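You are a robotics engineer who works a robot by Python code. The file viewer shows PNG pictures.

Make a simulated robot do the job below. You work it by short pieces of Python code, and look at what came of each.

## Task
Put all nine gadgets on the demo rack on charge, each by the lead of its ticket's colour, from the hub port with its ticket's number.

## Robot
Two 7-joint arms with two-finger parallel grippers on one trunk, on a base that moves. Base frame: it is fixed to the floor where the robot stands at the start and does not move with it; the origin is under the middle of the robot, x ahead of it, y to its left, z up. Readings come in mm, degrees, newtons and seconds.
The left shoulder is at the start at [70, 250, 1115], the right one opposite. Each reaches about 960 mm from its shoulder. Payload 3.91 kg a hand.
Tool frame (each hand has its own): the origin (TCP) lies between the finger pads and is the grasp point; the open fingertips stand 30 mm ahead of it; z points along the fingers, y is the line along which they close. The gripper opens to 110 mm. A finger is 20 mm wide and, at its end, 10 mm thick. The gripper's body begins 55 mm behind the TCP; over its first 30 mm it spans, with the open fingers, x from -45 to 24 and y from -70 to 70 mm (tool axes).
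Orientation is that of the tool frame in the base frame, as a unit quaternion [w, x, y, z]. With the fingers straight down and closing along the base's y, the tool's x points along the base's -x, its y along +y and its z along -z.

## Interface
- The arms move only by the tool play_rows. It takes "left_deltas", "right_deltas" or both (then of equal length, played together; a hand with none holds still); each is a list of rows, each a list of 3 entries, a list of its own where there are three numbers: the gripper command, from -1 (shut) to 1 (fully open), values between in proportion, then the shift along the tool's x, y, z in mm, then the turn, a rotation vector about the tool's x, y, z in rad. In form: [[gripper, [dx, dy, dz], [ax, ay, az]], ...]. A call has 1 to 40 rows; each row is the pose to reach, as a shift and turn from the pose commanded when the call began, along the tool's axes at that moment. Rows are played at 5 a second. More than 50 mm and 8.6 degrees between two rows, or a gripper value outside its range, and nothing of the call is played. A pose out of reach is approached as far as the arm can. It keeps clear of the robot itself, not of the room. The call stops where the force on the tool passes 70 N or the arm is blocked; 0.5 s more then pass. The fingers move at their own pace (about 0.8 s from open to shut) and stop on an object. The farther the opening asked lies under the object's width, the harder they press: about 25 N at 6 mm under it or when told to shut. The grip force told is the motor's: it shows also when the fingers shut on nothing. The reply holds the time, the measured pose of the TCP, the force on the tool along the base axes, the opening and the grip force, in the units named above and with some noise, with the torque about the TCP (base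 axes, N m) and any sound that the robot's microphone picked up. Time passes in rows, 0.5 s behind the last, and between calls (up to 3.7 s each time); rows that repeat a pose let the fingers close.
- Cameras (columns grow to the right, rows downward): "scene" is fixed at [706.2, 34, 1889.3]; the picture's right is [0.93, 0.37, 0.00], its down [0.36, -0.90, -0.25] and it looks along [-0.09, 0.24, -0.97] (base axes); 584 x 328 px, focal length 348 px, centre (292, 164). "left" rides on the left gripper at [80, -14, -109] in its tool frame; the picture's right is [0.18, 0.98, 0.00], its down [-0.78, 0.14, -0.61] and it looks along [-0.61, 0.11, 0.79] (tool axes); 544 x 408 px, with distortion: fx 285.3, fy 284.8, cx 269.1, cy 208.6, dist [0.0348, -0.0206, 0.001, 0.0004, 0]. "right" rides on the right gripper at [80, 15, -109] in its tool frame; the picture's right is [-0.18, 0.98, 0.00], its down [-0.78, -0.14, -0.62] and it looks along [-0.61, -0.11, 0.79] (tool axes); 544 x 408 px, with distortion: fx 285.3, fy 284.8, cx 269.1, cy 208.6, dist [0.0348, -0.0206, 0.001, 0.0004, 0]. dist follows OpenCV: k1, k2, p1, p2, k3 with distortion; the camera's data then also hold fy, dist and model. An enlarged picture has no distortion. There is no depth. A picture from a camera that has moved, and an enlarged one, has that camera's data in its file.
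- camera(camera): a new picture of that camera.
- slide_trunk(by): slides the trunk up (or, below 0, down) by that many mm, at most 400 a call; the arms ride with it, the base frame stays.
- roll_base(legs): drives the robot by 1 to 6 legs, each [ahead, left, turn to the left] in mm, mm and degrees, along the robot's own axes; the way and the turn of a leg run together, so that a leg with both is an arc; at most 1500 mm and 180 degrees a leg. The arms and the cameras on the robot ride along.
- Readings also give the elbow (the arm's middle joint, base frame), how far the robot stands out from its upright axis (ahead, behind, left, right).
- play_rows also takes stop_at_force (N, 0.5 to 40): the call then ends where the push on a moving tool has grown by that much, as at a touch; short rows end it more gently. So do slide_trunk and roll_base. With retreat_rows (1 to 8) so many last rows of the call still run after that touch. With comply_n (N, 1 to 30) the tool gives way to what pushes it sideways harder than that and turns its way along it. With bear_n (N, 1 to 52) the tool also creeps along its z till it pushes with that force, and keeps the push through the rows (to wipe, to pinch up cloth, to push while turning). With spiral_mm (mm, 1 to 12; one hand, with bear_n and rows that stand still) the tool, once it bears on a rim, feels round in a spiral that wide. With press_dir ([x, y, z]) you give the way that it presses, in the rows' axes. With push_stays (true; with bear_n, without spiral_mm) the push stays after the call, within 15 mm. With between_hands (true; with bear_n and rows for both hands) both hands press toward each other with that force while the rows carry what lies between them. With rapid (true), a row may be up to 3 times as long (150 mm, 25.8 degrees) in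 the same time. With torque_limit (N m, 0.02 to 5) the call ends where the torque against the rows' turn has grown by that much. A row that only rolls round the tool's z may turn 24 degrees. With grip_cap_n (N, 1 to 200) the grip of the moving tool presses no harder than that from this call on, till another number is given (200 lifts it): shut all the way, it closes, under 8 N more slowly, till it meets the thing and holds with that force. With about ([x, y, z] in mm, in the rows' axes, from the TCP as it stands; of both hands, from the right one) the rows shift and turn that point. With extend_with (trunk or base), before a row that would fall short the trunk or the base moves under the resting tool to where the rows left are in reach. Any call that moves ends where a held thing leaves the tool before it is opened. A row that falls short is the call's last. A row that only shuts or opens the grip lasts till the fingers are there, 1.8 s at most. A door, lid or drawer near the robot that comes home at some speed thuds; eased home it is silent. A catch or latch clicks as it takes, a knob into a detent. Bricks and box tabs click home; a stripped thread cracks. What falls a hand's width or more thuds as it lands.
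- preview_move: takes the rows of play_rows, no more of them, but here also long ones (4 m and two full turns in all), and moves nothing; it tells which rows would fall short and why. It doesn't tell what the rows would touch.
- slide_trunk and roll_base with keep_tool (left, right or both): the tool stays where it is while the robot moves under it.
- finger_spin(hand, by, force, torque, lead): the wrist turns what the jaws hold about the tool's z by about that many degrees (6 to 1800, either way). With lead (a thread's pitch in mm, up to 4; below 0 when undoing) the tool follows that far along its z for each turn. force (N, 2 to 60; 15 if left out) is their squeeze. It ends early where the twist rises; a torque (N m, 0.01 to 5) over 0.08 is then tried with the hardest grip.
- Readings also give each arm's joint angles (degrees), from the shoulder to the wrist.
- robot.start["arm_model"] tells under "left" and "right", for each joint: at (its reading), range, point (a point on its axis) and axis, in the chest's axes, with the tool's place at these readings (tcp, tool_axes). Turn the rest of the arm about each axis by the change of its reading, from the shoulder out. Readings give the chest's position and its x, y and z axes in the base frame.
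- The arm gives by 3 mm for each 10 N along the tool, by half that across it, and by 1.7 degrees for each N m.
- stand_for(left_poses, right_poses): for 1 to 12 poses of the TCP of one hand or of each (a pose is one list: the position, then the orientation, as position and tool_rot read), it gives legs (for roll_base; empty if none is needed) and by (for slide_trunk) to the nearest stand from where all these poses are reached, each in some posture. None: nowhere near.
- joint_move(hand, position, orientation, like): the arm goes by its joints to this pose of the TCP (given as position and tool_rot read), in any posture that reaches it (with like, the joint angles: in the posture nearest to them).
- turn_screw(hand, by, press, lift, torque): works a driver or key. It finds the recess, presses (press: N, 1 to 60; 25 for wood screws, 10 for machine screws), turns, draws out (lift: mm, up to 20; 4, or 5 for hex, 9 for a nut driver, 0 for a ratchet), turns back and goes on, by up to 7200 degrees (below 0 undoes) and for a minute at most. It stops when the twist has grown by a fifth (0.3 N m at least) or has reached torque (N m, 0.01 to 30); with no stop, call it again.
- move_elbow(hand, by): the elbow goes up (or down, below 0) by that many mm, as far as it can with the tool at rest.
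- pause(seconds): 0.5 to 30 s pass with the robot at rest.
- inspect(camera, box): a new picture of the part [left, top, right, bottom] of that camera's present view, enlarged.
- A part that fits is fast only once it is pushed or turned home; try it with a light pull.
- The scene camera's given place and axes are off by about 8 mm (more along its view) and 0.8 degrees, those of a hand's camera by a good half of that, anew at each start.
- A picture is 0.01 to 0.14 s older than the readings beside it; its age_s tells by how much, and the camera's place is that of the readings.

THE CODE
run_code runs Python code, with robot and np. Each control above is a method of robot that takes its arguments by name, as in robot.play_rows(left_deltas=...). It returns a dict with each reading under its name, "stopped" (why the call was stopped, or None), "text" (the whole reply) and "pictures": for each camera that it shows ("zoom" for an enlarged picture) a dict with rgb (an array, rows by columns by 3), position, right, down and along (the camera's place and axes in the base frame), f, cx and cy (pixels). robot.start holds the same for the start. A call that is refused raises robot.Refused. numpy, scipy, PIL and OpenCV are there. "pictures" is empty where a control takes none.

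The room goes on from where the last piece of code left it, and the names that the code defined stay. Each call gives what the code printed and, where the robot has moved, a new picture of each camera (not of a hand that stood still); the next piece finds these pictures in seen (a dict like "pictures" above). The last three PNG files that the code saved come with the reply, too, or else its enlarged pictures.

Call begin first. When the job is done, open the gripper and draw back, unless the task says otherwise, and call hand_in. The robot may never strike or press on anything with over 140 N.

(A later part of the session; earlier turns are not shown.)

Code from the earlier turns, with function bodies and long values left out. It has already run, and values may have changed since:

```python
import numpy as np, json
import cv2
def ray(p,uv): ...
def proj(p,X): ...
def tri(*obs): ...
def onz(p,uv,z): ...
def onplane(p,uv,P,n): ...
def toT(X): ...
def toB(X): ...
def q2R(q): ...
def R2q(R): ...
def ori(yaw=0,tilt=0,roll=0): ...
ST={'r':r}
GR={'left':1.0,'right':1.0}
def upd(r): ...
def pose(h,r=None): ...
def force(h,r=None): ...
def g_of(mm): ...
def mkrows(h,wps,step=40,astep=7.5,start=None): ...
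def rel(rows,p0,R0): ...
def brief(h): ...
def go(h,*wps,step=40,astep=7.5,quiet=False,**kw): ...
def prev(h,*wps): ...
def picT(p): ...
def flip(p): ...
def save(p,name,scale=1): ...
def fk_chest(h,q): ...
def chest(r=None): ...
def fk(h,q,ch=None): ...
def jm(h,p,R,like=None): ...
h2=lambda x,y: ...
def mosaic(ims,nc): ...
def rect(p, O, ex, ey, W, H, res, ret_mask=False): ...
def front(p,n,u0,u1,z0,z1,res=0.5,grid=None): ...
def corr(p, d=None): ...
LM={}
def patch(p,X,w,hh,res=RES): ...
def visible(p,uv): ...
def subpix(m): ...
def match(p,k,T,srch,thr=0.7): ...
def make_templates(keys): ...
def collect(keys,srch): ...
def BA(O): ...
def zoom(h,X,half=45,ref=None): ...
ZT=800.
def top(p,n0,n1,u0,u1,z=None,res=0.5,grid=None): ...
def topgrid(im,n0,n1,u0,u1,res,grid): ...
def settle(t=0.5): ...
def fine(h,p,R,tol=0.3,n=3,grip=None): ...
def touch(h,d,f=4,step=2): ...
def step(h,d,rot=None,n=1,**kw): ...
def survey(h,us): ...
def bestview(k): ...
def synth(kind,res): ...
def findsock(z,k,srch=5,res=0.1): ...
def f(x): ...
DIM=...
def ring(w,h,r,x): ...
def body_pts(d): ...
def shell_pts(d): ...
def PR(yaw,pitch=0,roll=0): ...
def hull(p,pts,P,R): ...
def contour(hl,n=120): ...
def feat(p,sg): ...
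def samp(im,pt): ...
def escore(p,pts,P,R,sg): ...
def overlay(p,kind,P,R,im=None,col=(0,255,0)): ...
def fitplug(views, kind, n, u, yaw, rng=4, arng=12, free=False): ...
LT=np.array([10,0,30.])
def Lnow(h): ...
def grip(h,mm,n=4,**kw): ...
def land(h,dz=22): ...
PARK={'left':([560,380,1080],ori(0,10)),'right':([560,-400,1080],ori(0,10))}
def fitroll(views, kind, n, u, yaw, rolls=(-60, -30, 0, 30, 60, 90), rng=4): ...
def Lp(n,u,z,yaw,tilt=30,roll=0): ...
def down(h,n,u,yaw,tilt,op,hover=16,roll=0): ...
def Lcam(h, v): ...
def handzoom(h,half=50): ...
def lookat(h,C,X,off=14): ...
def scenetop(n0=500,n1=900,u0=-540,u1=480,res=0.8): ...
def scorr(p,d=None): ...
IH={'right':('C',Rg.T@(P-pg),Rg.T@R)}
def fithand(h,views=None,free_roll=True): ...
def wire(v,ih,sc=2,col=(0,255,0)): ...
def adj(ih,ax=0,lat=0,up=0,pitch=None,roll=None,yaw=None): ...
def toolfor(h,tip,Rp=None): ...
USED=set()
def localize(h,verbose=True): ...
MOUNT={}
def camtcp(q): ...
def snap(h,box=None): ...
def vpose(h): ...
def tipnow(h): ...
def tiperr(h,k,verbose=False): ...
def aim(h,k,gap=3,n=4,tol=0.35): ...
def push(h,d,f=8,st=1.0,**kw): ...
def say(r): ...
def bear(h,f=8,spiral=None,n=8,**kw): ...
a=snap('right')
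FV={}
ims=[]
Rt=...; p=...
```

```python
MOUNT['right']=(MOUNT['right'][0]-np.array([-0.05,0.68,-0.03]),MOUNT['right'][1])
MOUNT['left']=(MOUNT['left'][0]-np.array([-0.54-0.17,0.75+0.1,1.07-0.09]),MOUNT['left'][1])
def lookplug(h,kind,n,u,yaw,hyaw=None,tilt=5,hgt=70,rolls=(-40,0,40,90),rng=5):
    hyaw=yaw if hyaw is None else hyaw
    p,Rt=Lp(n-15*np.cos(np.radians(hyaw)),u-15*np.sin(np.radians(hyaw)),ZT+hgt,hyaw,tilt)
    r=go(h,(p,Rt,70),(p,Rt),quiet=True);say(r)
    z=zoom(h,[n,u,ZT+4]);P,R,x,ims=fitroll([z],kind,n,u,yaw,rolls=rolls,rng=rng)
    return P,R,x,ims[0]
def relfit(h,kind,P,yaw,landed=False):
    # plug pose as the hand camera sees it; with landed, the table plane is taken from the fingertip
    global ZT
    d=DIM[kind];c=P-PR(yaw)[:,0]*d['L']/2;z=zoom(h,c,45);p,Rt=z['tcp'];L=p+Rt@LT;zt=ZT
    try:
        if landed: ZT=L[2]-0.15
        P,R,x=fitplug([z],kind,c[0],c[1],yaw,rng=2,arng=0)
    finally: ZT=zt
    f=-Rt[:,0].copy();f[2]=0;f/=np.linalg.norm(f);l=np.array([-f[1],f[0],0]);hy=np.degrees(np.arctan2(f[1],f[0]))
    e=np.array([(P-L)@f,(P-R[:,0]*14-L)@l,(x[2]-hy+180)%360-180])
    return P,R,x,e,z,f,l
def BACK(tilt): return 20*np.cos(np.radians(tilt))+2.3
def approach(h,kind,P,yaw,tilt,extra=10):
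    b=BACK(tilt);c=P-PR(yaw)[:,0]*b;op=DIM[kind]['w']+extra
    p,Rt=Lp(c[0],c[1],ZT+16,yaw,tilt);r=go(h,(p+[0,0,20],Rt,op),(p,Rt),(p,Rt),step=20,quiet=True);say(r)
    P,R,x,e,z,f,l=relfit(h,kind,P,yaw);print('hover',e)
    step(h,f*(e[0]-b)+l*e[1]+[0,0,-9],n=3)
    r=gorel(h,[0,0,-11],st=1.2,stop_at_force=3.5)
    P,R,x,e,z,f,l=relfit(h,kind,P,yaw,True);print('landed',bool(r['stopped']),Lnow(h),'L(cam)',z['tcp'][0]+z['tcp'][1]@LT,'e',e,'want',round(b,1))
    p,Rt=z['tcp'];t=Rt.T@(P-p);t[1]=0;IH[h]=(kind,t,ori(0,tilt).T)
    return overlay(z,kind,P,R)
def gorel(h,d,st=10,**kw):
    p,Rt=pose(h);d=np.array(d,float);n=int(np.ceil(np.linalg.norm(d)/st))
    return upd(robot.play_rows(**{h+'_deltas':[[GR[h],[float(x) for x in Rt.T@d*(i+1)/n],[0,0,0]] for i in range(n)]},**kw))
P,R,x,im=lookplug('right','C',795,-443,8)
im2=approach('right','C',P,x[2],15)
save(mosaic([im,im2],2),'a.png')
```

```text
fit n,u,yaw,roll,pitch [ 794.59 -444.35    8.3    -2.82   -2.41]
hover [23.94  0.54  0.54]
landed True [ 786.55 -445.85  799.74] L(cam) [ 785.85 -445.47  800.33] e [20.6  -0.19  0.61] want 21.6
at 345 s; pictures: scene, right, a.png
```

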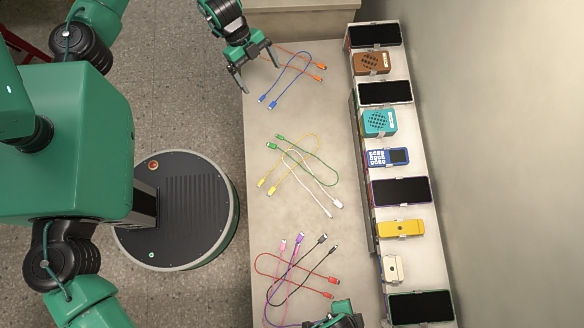

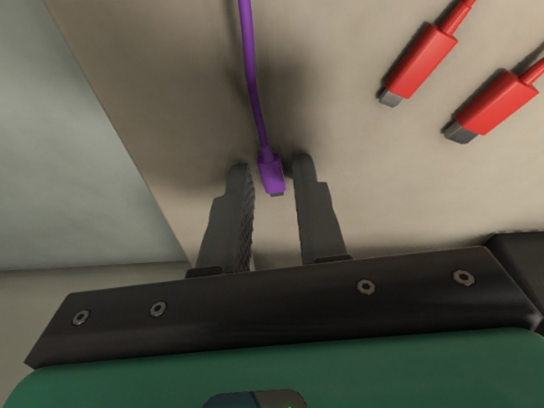

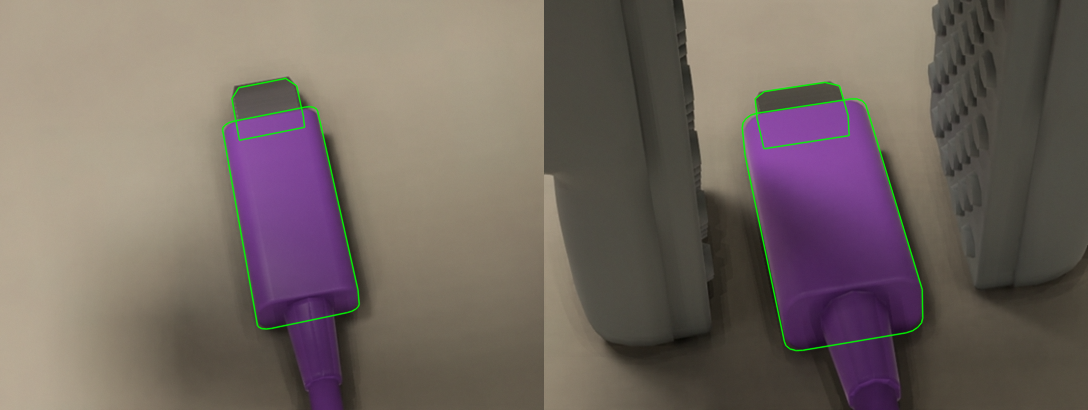

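```python
def close(h):
    grip(h,0,n=7,grip_cap_n=4);o1=ST['r'][h+'_opening'];grip(h,0,n=4,grip_cap_n=200)
    print('closed',o1,ST['r'][h+'_opening'],ST['r'][h+'_grip_force'],force(h))
close('right')
gorel('right',[0,0,25],st=8)
v=handzoom('right',45);save(wire(v,IH['right']),'a.png')
```

```text
closed 11.7 11.3 24.4 [-0.85 -0.36  0.5 ]
at 350 s; pictures: scene, right, a.png
```

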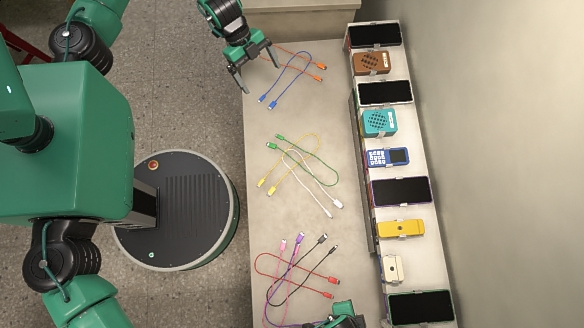

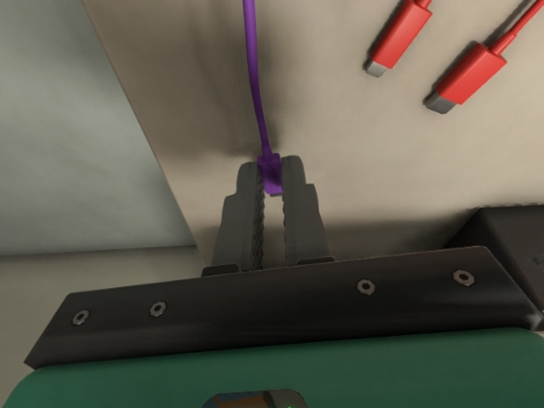

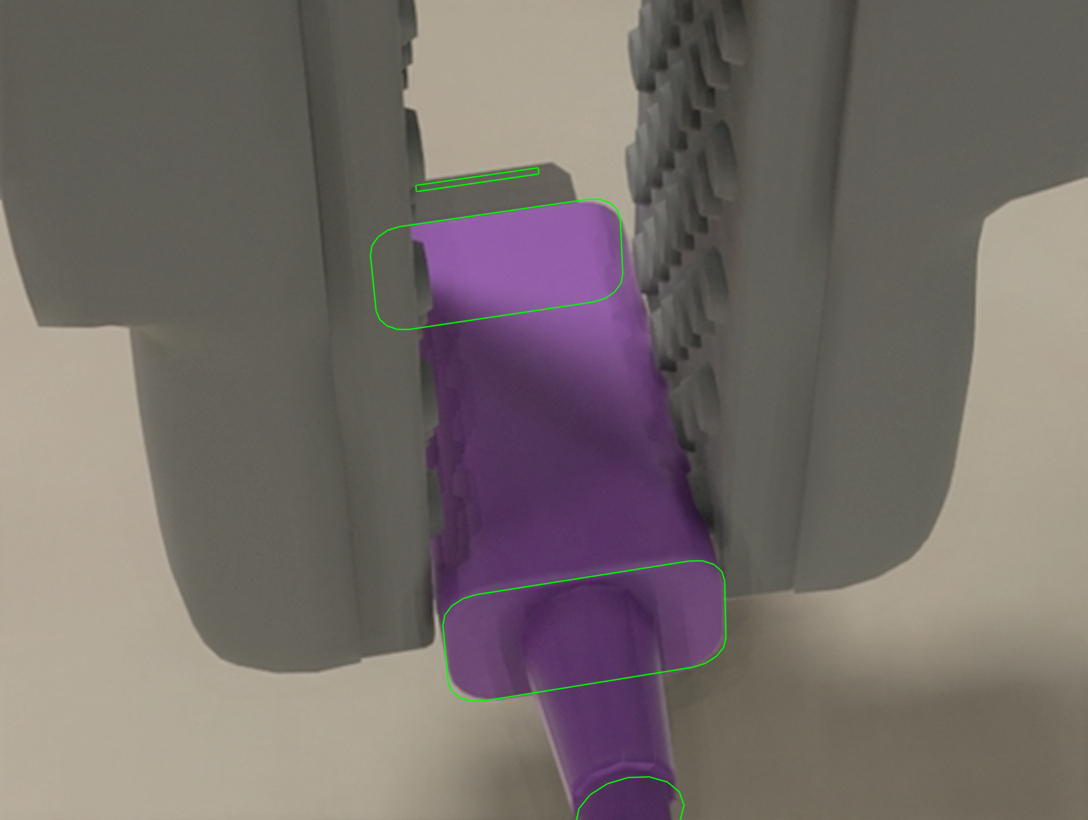

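```python
def tosock(h,k,gap=10):
    p,Rt=toolfor(h,LM[k]-[gap+25,0,0]);r=go(h,(p,Rt),step=25,quiet=True);say(r)
    p,Rt=toolfor(h,LM[k]-[gap,0,0]);r=go(h,(p,Rt),(p,Rt),step=10,quiet=True);say(r)
tosock('right','spurple')
print(tiperr('right','spurple',True))
aim('right','spurple')
v0=handzoom('right',45)
r=push('right',11,f=6)
print(tiperr('right','spurple',True))
save(np.hstack([wire(v0,IH['right'],1),wire(handzoom('right',45),IH['right'],1)]),'a.png')
```

```text
loc [-0.61  0.31 -0.26] ['tdblue', 'tpblue', 'sblue'] res 0.7
[-13.01  -0.34  -0.41]
 aim err [-13.01  -0.34  -0.41]
 aim err [-2.8  -0.37  0.63]
 aim err [-2.57 -0.25  0.48]
 aim err [-2.59 -0.25  0.47]
   ["stopped in row 7 (right hand): the force on the tool changed by as much as was asked; the commanded pose now lies on the row's line, as far along as the tool got"]
  F [-0.94 -1.43  2.2 ] open 11.2
loc [-0.61  0.85  0.68] ['tdblue', 'tpblue', 'sblue'] res 1.0
[ 1.56 -0.23  0.88]
at 356 s; pictures: scene, right, a.png
```

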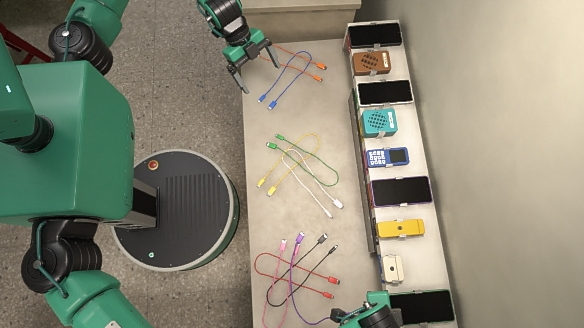

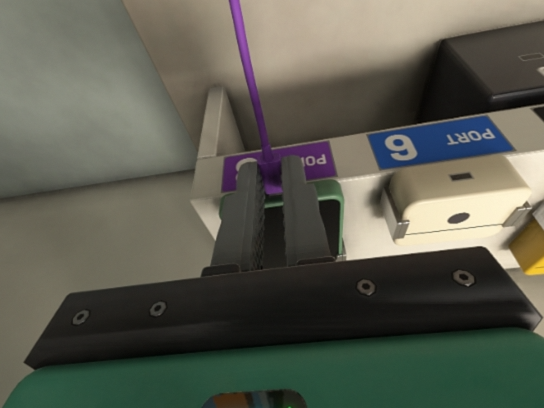

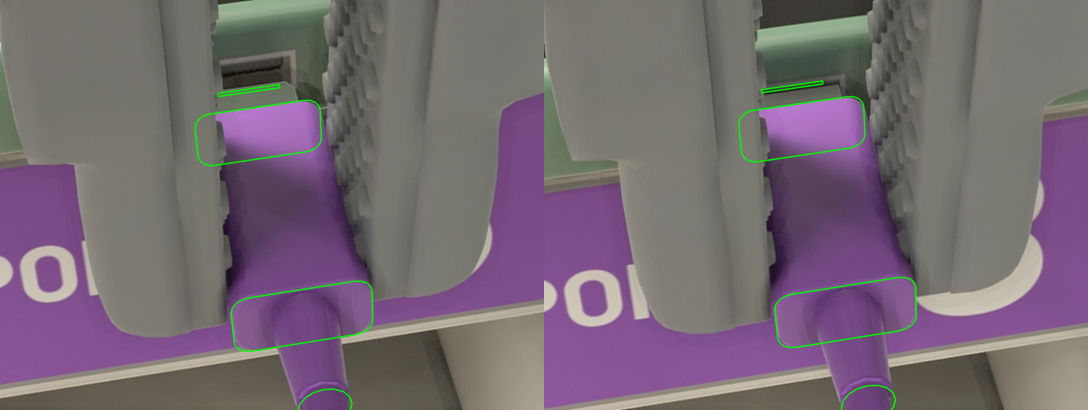

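```python
settle(1);print(force('right'))
r=push('right',9,f=12,st=0.7)
settle(1);print(force('right'))
print(tiperr('right','spurple',True))
save(wire(handzoom('right',45),IH['right'],2),'a.png')
```

```text
[-0.8  -1.83  2.5 ]
   ['heard: snap']
  F [-10.6   -0.86   1.5 ] open 11.2
[-11.   -1.    1.7]
loc [-0.5  -1.45  0.82] ['tdblue', 'tpblue', 'sblue'] res 1.0
[6.59 0.28 0.66]
at 361 s; pictures: scene, right, a.png
```

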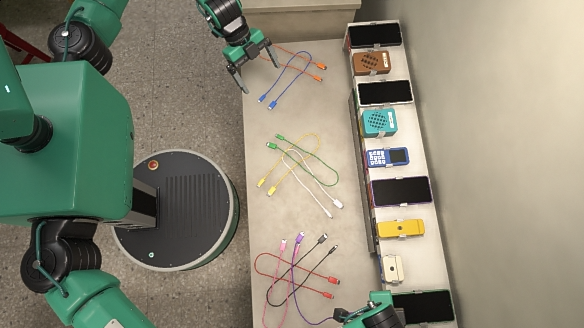

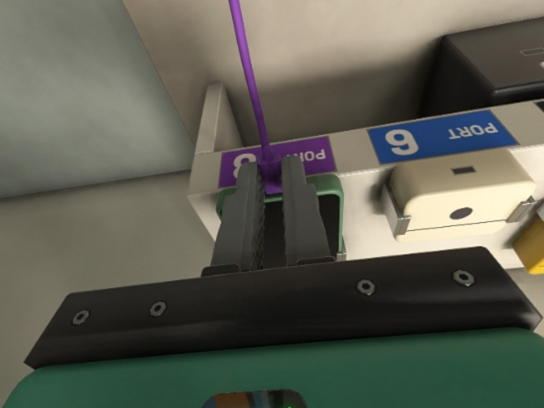

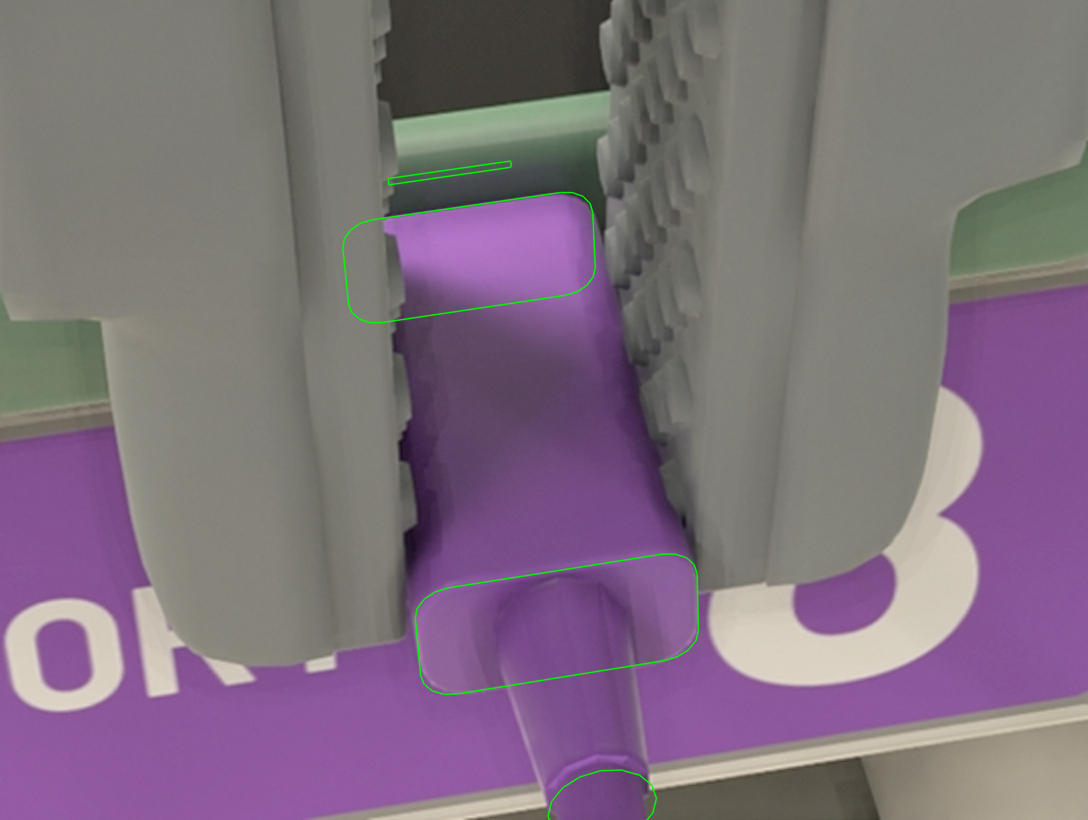

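```python
def relax(h,target=0.0,n=4):
    for i in range(n):
        settle(0.6);F=force(h)-np.array([target,0,0])
        if abs(F[0])<1.0 and np.abs(F[1:]).max()<1.5: break
        step(h,np.clip(F*np.array([0.26,0.13,0.13]),-3,3),n=2)
    print('  relaxed F',force(h))
relax('right');relax('right',2.0);print(tiperr('right','spurple'))
relax('right')
def release(h,extra=9,back=45):
    kind=IH[h][0];grip(h,DIM[kind]['w']+extra,n=4);p,Rt=pose(h)
    r=gorel(h,-Rt[:,2]*back,st=9);say(r)
release('right');USED.add('spurple')
go('right',([800,-400,1030],ori(0,15),70),quiet=True);settle()
save(snap('right'),'a.png',2);save(zoom('right',LM['spurple']-[12,0,0],60),'b.png')
```

```text
relaxed F [ 0.05 -0.58 -0.2 ]
  relaxed F [ 2.19 -0.31  0.5 ]
[ 5.94 -0.09  0.96]
  relaxed F [ 2.86 -1.65 -0.2 ]
at 374 s; pictures: scene, right, a.png, b.png
```

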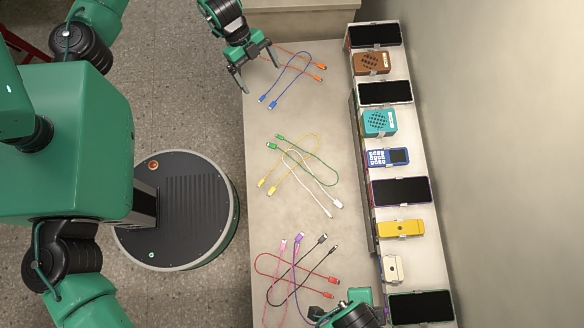

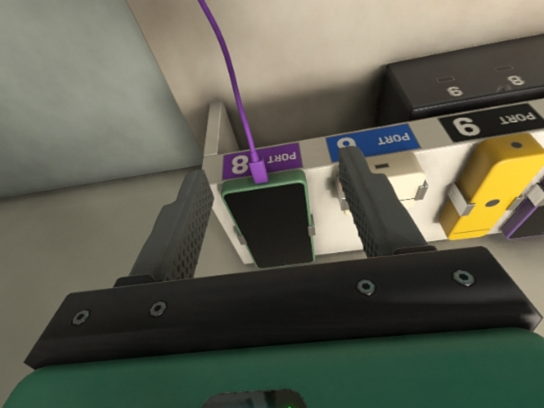

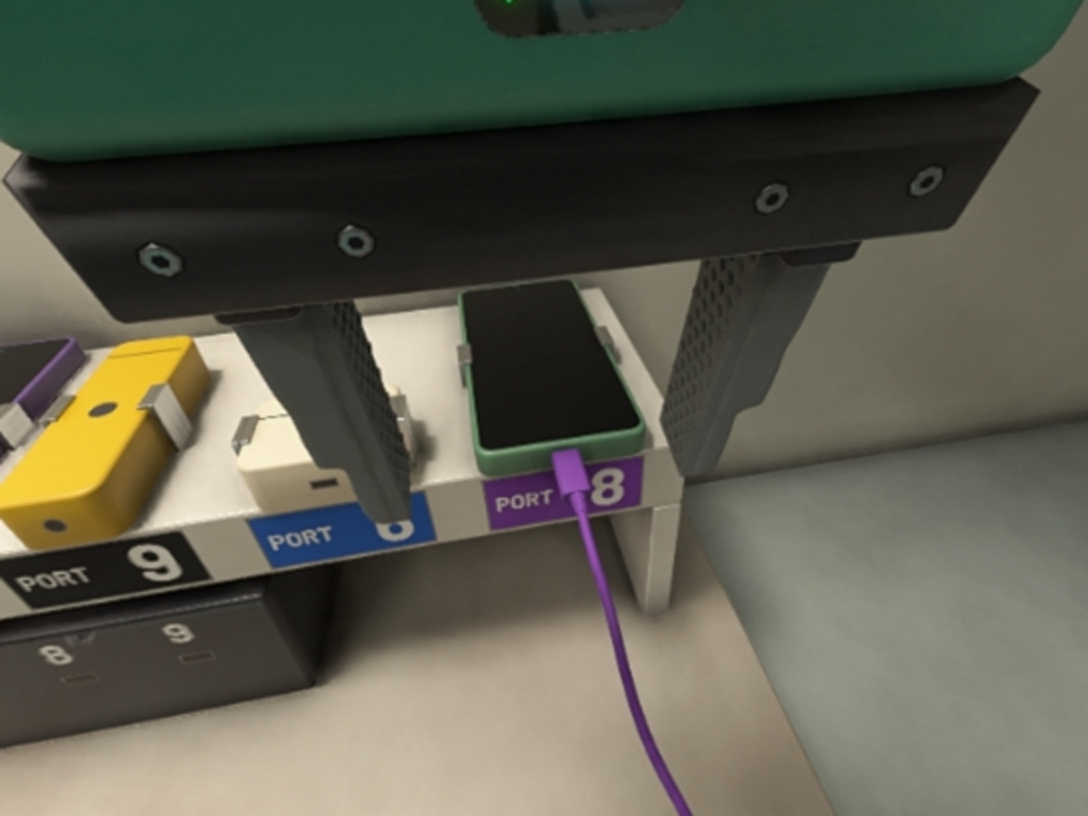

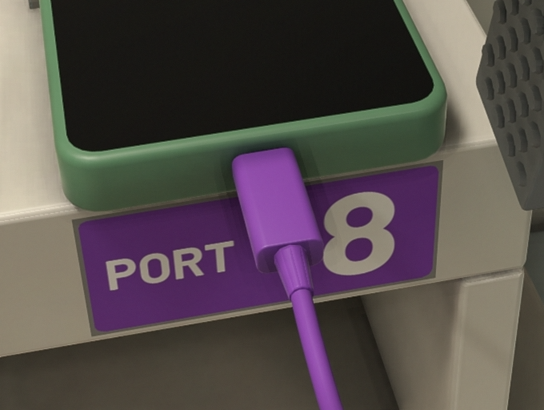

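```python
go('right',([720,-260,1020],ori(20,10)),quiet=True)
P,R,x,im=lookplug('right','A',675,-222,58,hyaw=50)
save(im,'a.png');save(top(snap('right'),600,780,-340,-140,res=0.25,grid=20),'b.png')
```

```text
fit n,u,yaw,roll,pitch [ 668.07 -219.64   44.57   45.87    4.66]
at 377 s; pictures: scene, right, a.png, b.png
```

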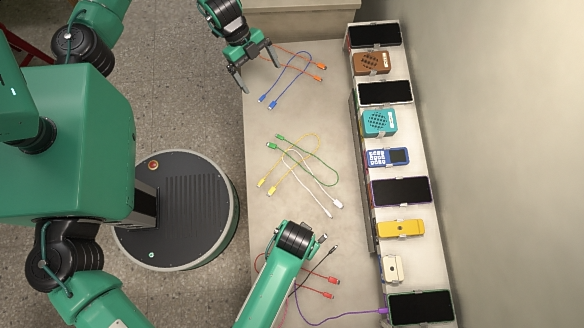

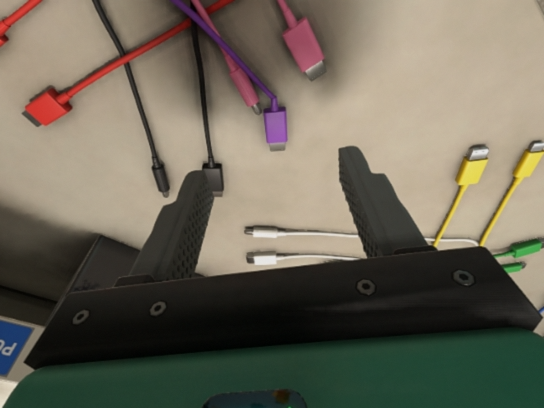

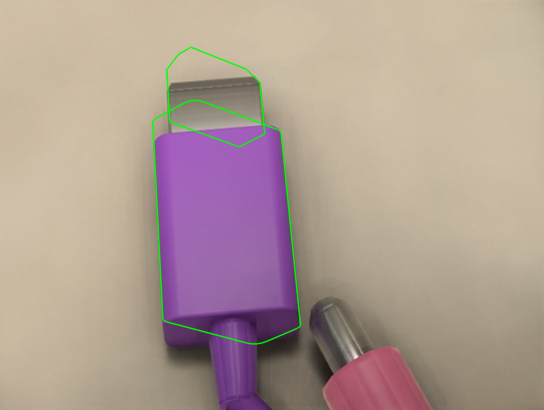

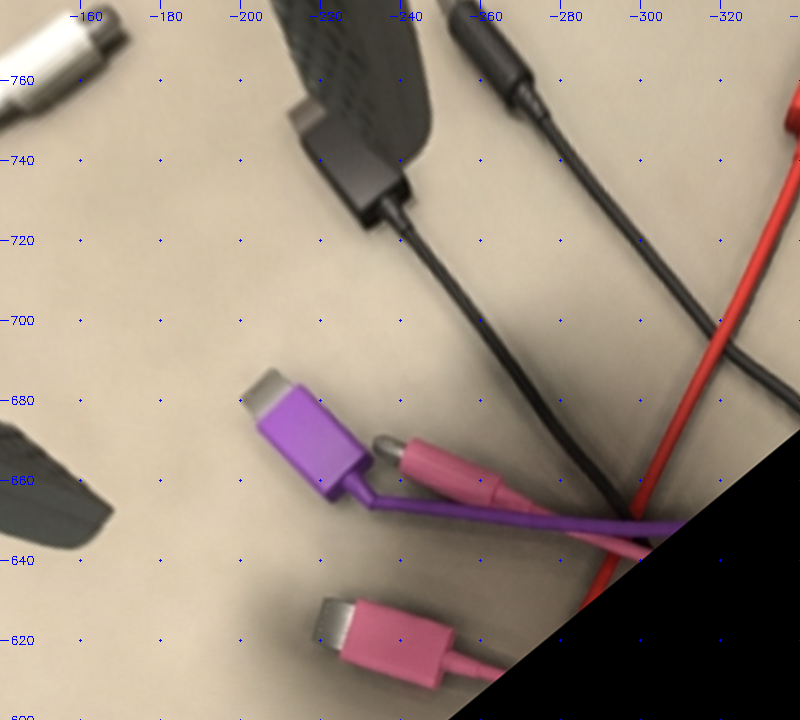

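```python
z=zoom('right',[669,-218,804]);P,R,x=fitplug([z],'A',669,-217.5,42,rng=3);print(x);im=overlay(z,'A',P,R)
def approach(h,kind,P,yaw,tilt,extra=10,back=None,hover=16):
    b=BACK(tilt) if back is None else back;c=P-PR(yaw)[:,0]*b;op=DIM[kind]['w']+extra
    p,Rt=Lp(c[0],c[1],ZT+hover,yaw,tilt);r=go(h,(p+[0,0,20],Rt,op),(p,Rt),(p,Rt),step=20,quiet=True);say(r)
    P,R,x,e,z,f,l=relfit(h,kind,P,yaw);print('hover',e)
    rot=[0,0,e[2]] if 2<abs(e[2])<10 else None
    step(h,f*(e[0]-b)+l*e[1],rot=rot,n=2)
    step(h,[0,0,7-hover],n=2)
    r=gorel(h,[0,0,-11],st=1.2,stop_at_force=3.5)
    P,R,x,e,z,f,l=relfit(h,kind,P,x[2],True);print('landed',bool(r['stopped']),Lnow(h),'L(cam)',z['tcp'][0]+z['tcp'][1]@LT,'e',e,'want',round(b,1))
    p,Rt=z['tcp'];t=Rt.T@(P-p);t[1]=0;IH[h]=(kind,t,ori(0,tilt).T)
    return overlay(z,kind,P,R)
im2=approach('right','A',P,x[2],30,back=11,extra=8)
save(mosaic([im,im2],2),'a.png')
```

```text
[ 668.66 -218.96   44.59    0.      0.      0.  ]
hover [15.06  0.13 -0.53]
landed True [ 672.73 -216.99  799.4 ] L(cam) [ 671.73 -217.28  799.18] e [ 9.82  1.26 -0.85] want 11
at 383 s; pictures: scene, right, a.png
```

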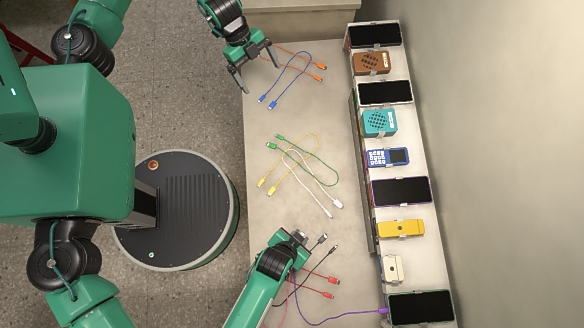

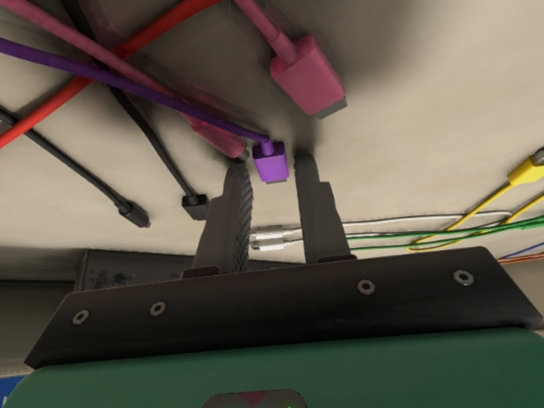

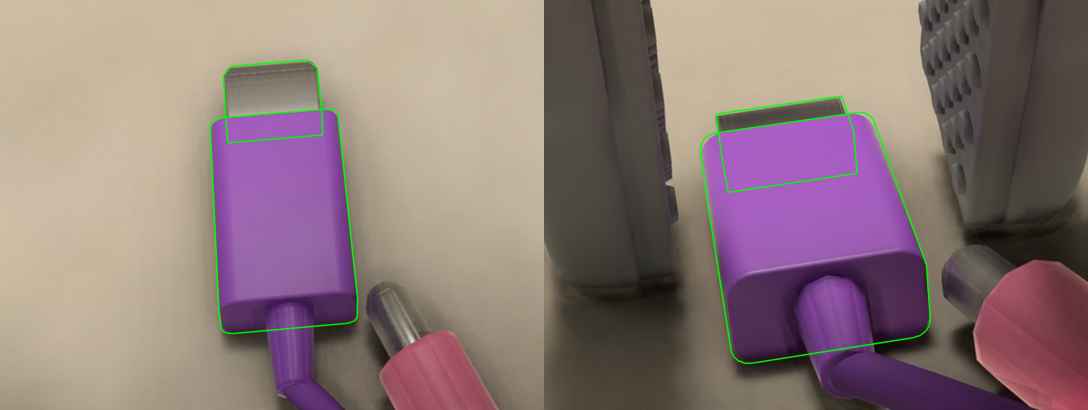

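```python
grip('right',0,n=6,grip_cap_n=6)
gorel('right',[0,0,2],st=2);gorel('right',[14,24,0],st=6);gorel('right',[0,0,-1.5],st=2)
grip('right',25,n=4)
p,Rt=vpose('right');Pn=p+Rt@IH['right'][1]
gorel('right',[0,0,16],st=8)
im=approach('right','A',Pn,44,30,extra=9)
save(im,'a.png')
```

```text
hover [18.29 -3.25 -0.48]
landed True [ 680.43 -200.3   800.41] L(cam) [ 677.69 -198.45  800.01] e [18.72  0.68 -0.4 ] want 19.6
at 394 s; pictures: scene, right, a.png
```

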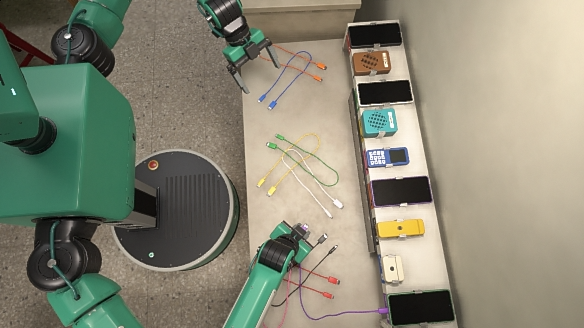

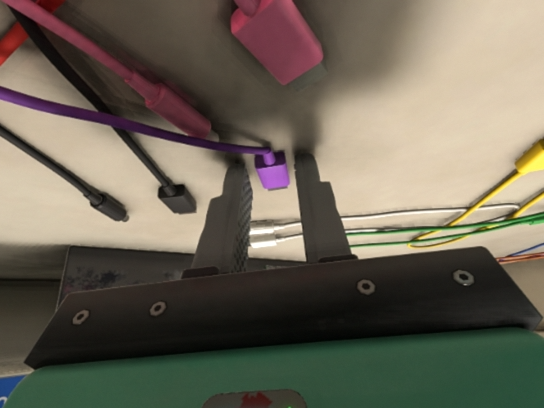

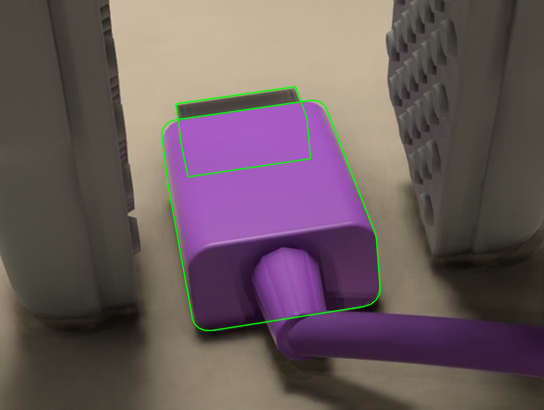

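```python
close('right')
gorel('right',[0,0,40],st=10)
v=handzoom('right',45);save(wire(v,IH['right']),'a.png')
tosock('right','hp8')
print(tiperr('right','hp8',True))
save(wire(handzoom('right',60),IH['right']),'b.png')
```

```text
closed 16.1 15.2 23.4 [-0.36  1.07  0.2 ]
loc [-0.43  0.2  -0.11] ['hd6', 'hp6', 'hd7', 'hp7', 'hd9', 'hp9'] res 1.5
[-11.29  -0.06  -0.4 ]
at 402 s; pictures: scene, right, a.png, b.png
```

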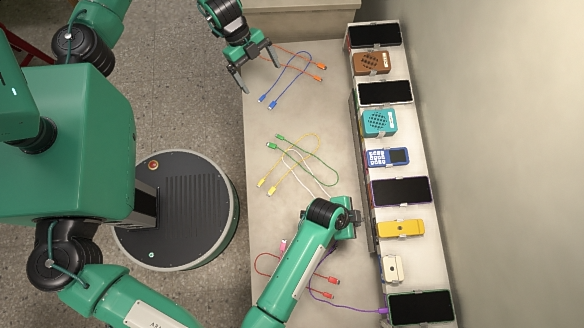

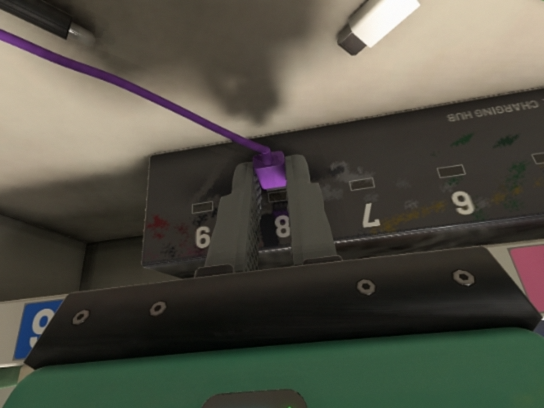

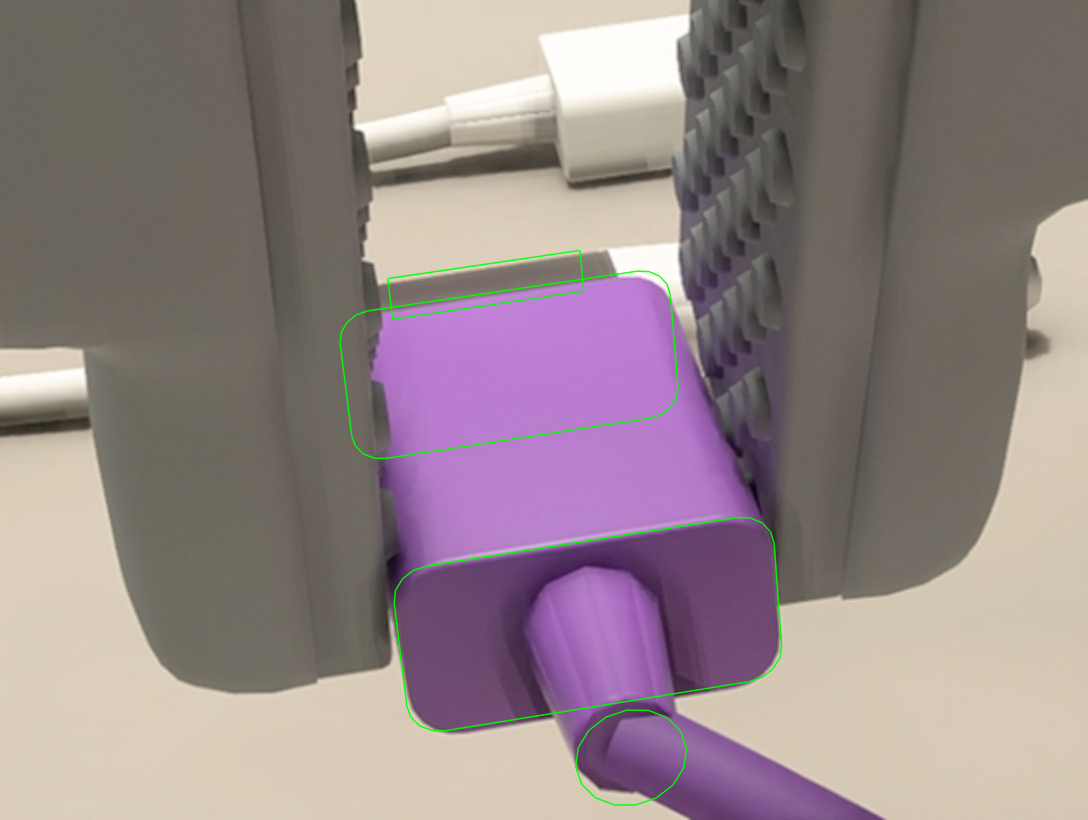

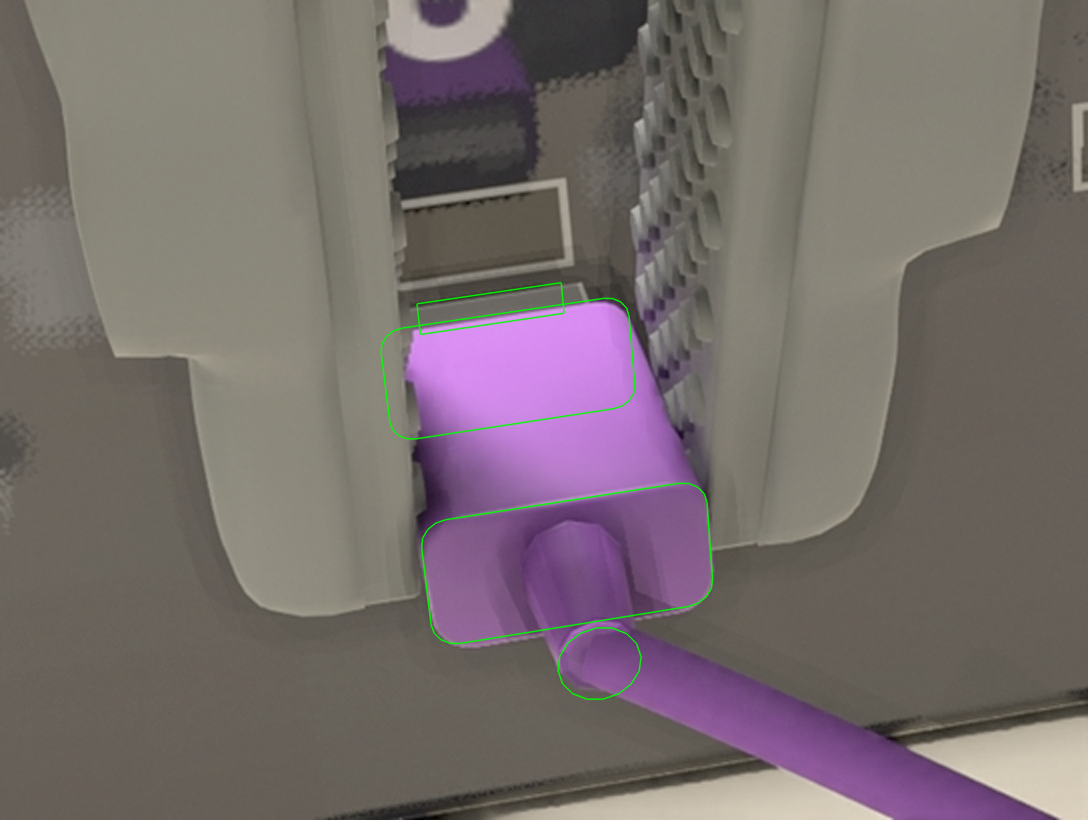

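```python
def aim(h,k,gap=3,n=4,tol=0.35,bias=(0,0)):
    for i in range(n):
        e=tiperr(h,k);print(' aim err',e)
        d=np.array([-gap,bias[0],bias[1]])-e
        if np.abs(d[1:]).max()<tol and abs(d[0])<1.5: break
        if i<n-1: step(h,d,n=3)
    return e
aim('right','hp8',bias=(0,0.3))
r=push('right',8,f=6,st=0.8)
settle(.6);print(force('right'),tiperr('right','hp8',True))
save(wire(handzoom('right',45),IH['right'],1),'a.png')
```

```text
aim err [-11.28  -0.06  -0.4 ]
 aim err [-2.9  -0.32  1.73]
 aim err [-2.59  0.22 -0.96]
 aim err [-2.73  0.74  0.67]
   ["stopped in row 10 (right hand): the force on the tool changed by as much as was asked; the commanded pose now lies on the row's line, as far along as the tool got"]
  F [-1.61 -2.1   1.5 ] open 15.2
loc [ 0.27  0.48 -0.53] ['hd6', 'hp6', 'hd7', 'hp7', 'tdblue', 'hd9', 'hp9'] res 1.7
[-0.62 -1.92  2.2 ] [2.48 0.68 0.45]
at 407 s; pictures: scene, right, a.png
```

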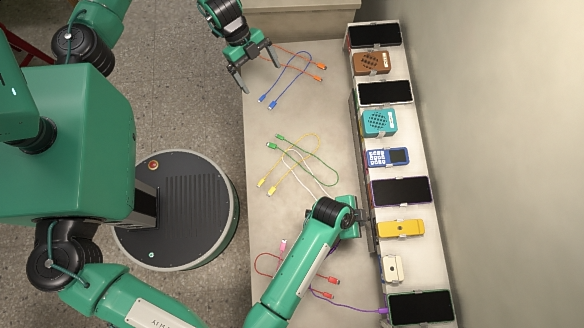

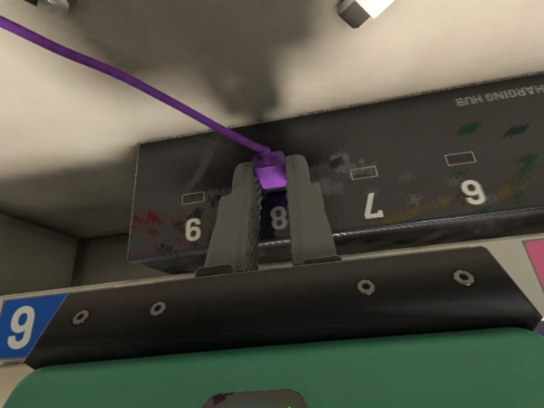

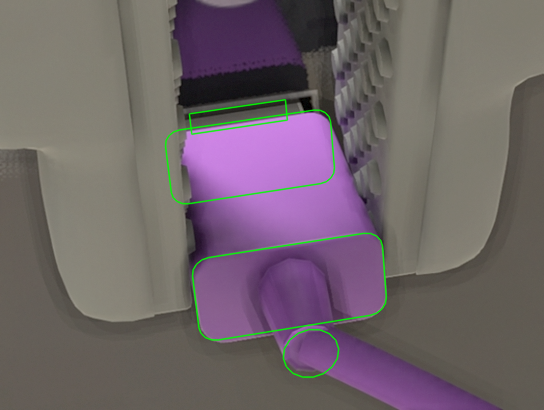

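```python
r=push('right',11,f=14,st=0.7)
settle(.6);print(force('right'),tiperr('right','hp8',True))
save(wire(handzoom('right',45),IH['right'],1),'a.png')
```

```text
["stopped in row 15 (right hand): the force on the tool changed by as much as was asked; the commanded pose now lies on the row's line, as far along as the tool got"]
  F [ 0.18 -2.77  0.7 ] open 15.2
loc [-1.   -1.02  0.78] ['hd6', 'hp6', 'hd7', 'hp7', 'hd9', 'hp9'] res 1.2
[ 1.35 -3.35  0.6 ] [6.57 0.33 0.5 ]
at 411 s; pictures: scene, right, a.png
```

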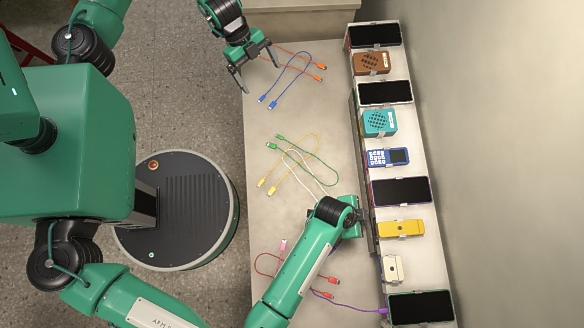

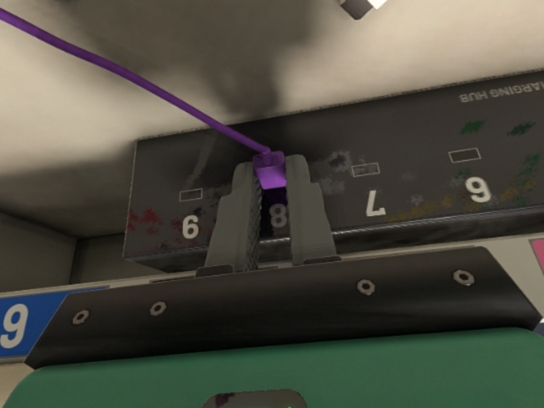

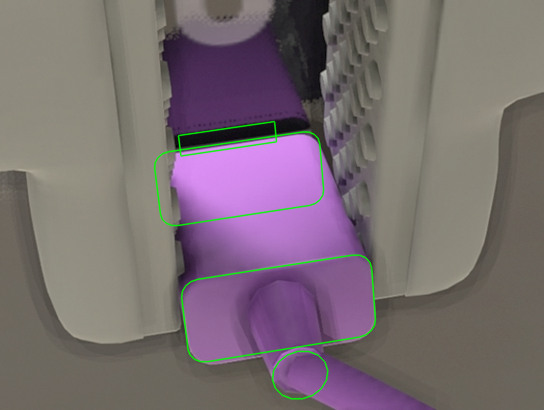

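```python
step('right',[0,-0.5,0],n=2)
def torque(h): return toT(ST['r'][h+'_torque'])
r=bear('right',12,n=10)
print(force('right'),torque('right'),tiperr('right','hp8',True))
save(wire(handzoom('right',45),IH['right'],1),'a.png')
```

```text
['heard: snap']
  F [-11.27  -0.86   0.4 ] open 15.2
loc [-0.26 -0.2   0.03] ['hd6', 'hp6', 'hd7', 'hp7', 'hd9', 'hp9'] res 1.1
[-11.27  -0.86   0.4 ] [-0.04  0.29 -0.02] [9.13 0.29 0.42]
at 414 s; pictures: scene, a.png
```

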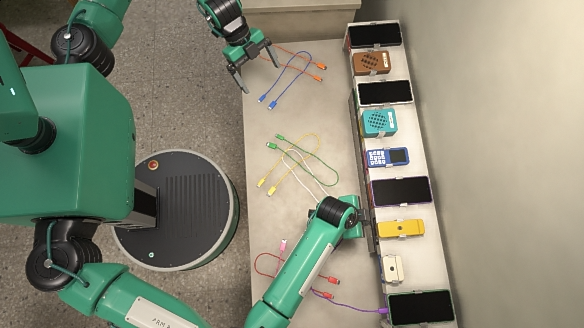

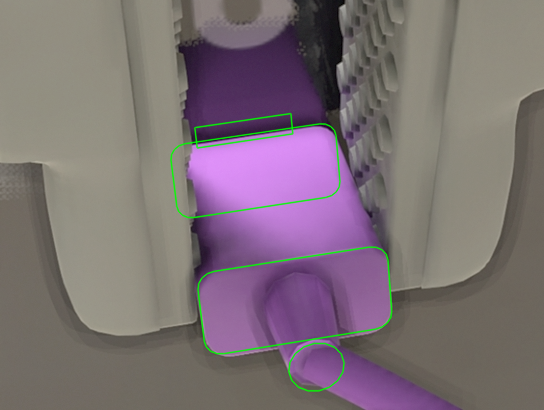

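```python
def ease(h):
    F=force(h)
    if F[0]<-4: step(h,[0.2*(F[0]+2),0,0],n=2)
    print('  eased',force(h))
ease('right');release('right');USED.add('hp8')
go('right',([760,-300,1020],ori(0,15),90),quiet=True);settle()
save(snap('right'),'a.png',2)
go('right',([600,-330,1080],ori(0,10),90),quiet=True);go('left',PARK['left'],quiet=True)
save(scenetop(),'b.png')
```

```text
eased [-4.7  -0.45  1.2 ]
at 424 s; pictures: scene, right, left, a.png, b.png
```

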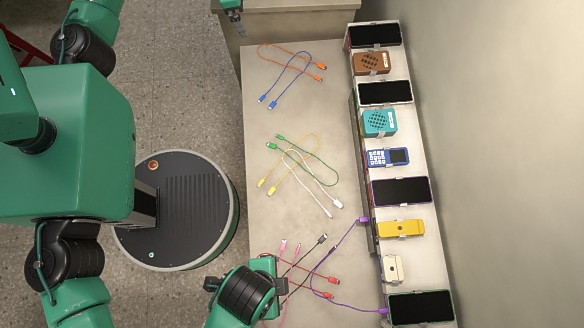

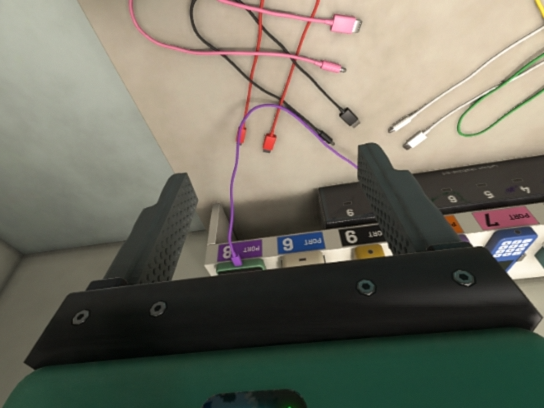

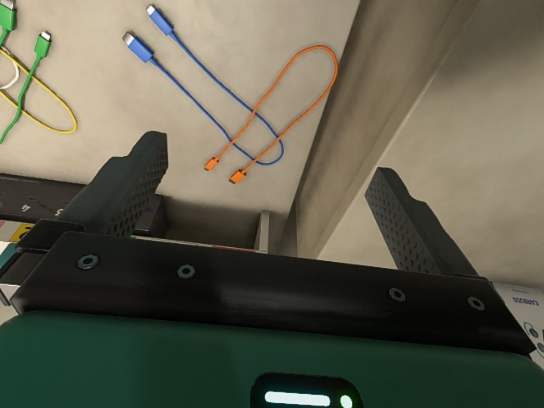

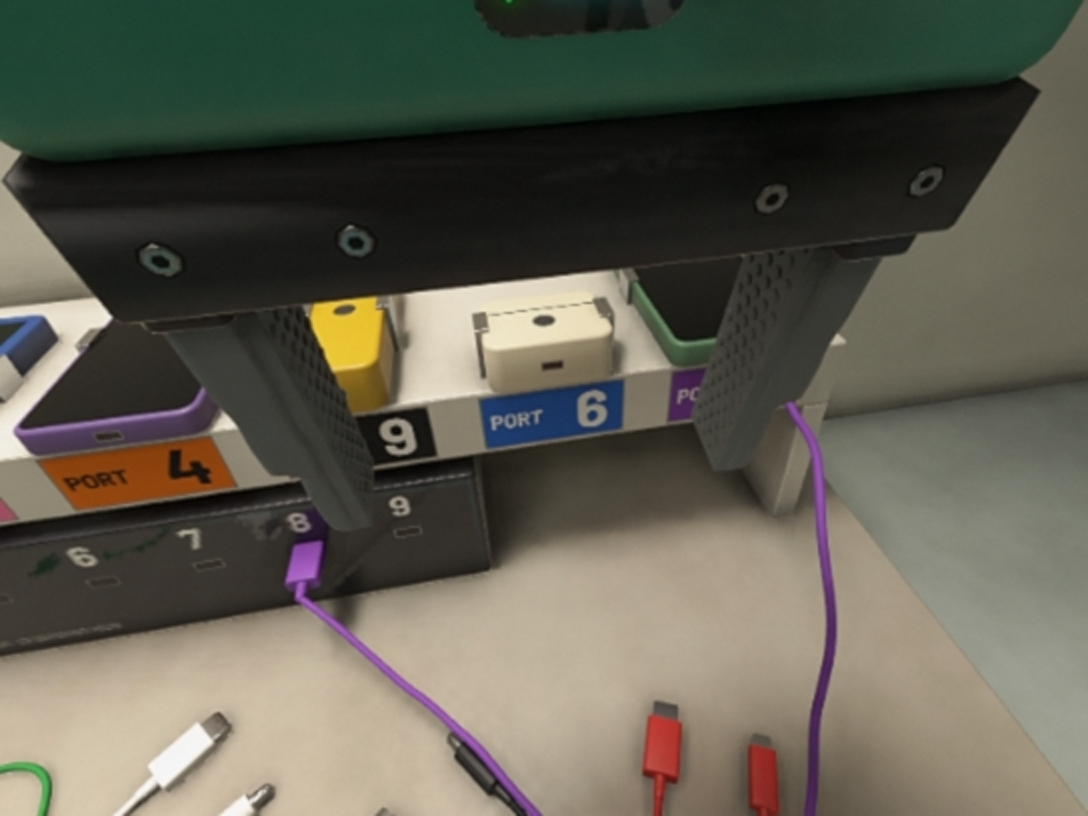

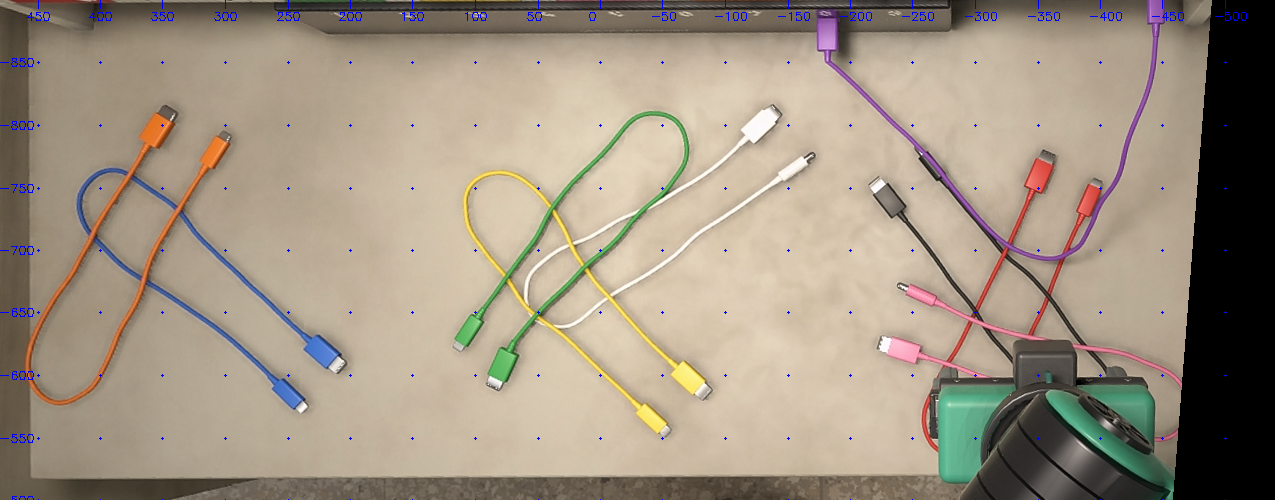

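```python
go('right',([860,-400,1060],ori(0,10),110),quiet=True);settle(3)
a=snap('right')
go('right',([740,-380,1040],ori(15,20),110),([770,-370,1000],ori(35,35),110),quiet=True);settle()
b=snap('right')
save(a,'a.png',2);save(b,'b.png',2)
```

```text
at 432 s; pictures: scene, right, a.png, b.png
```

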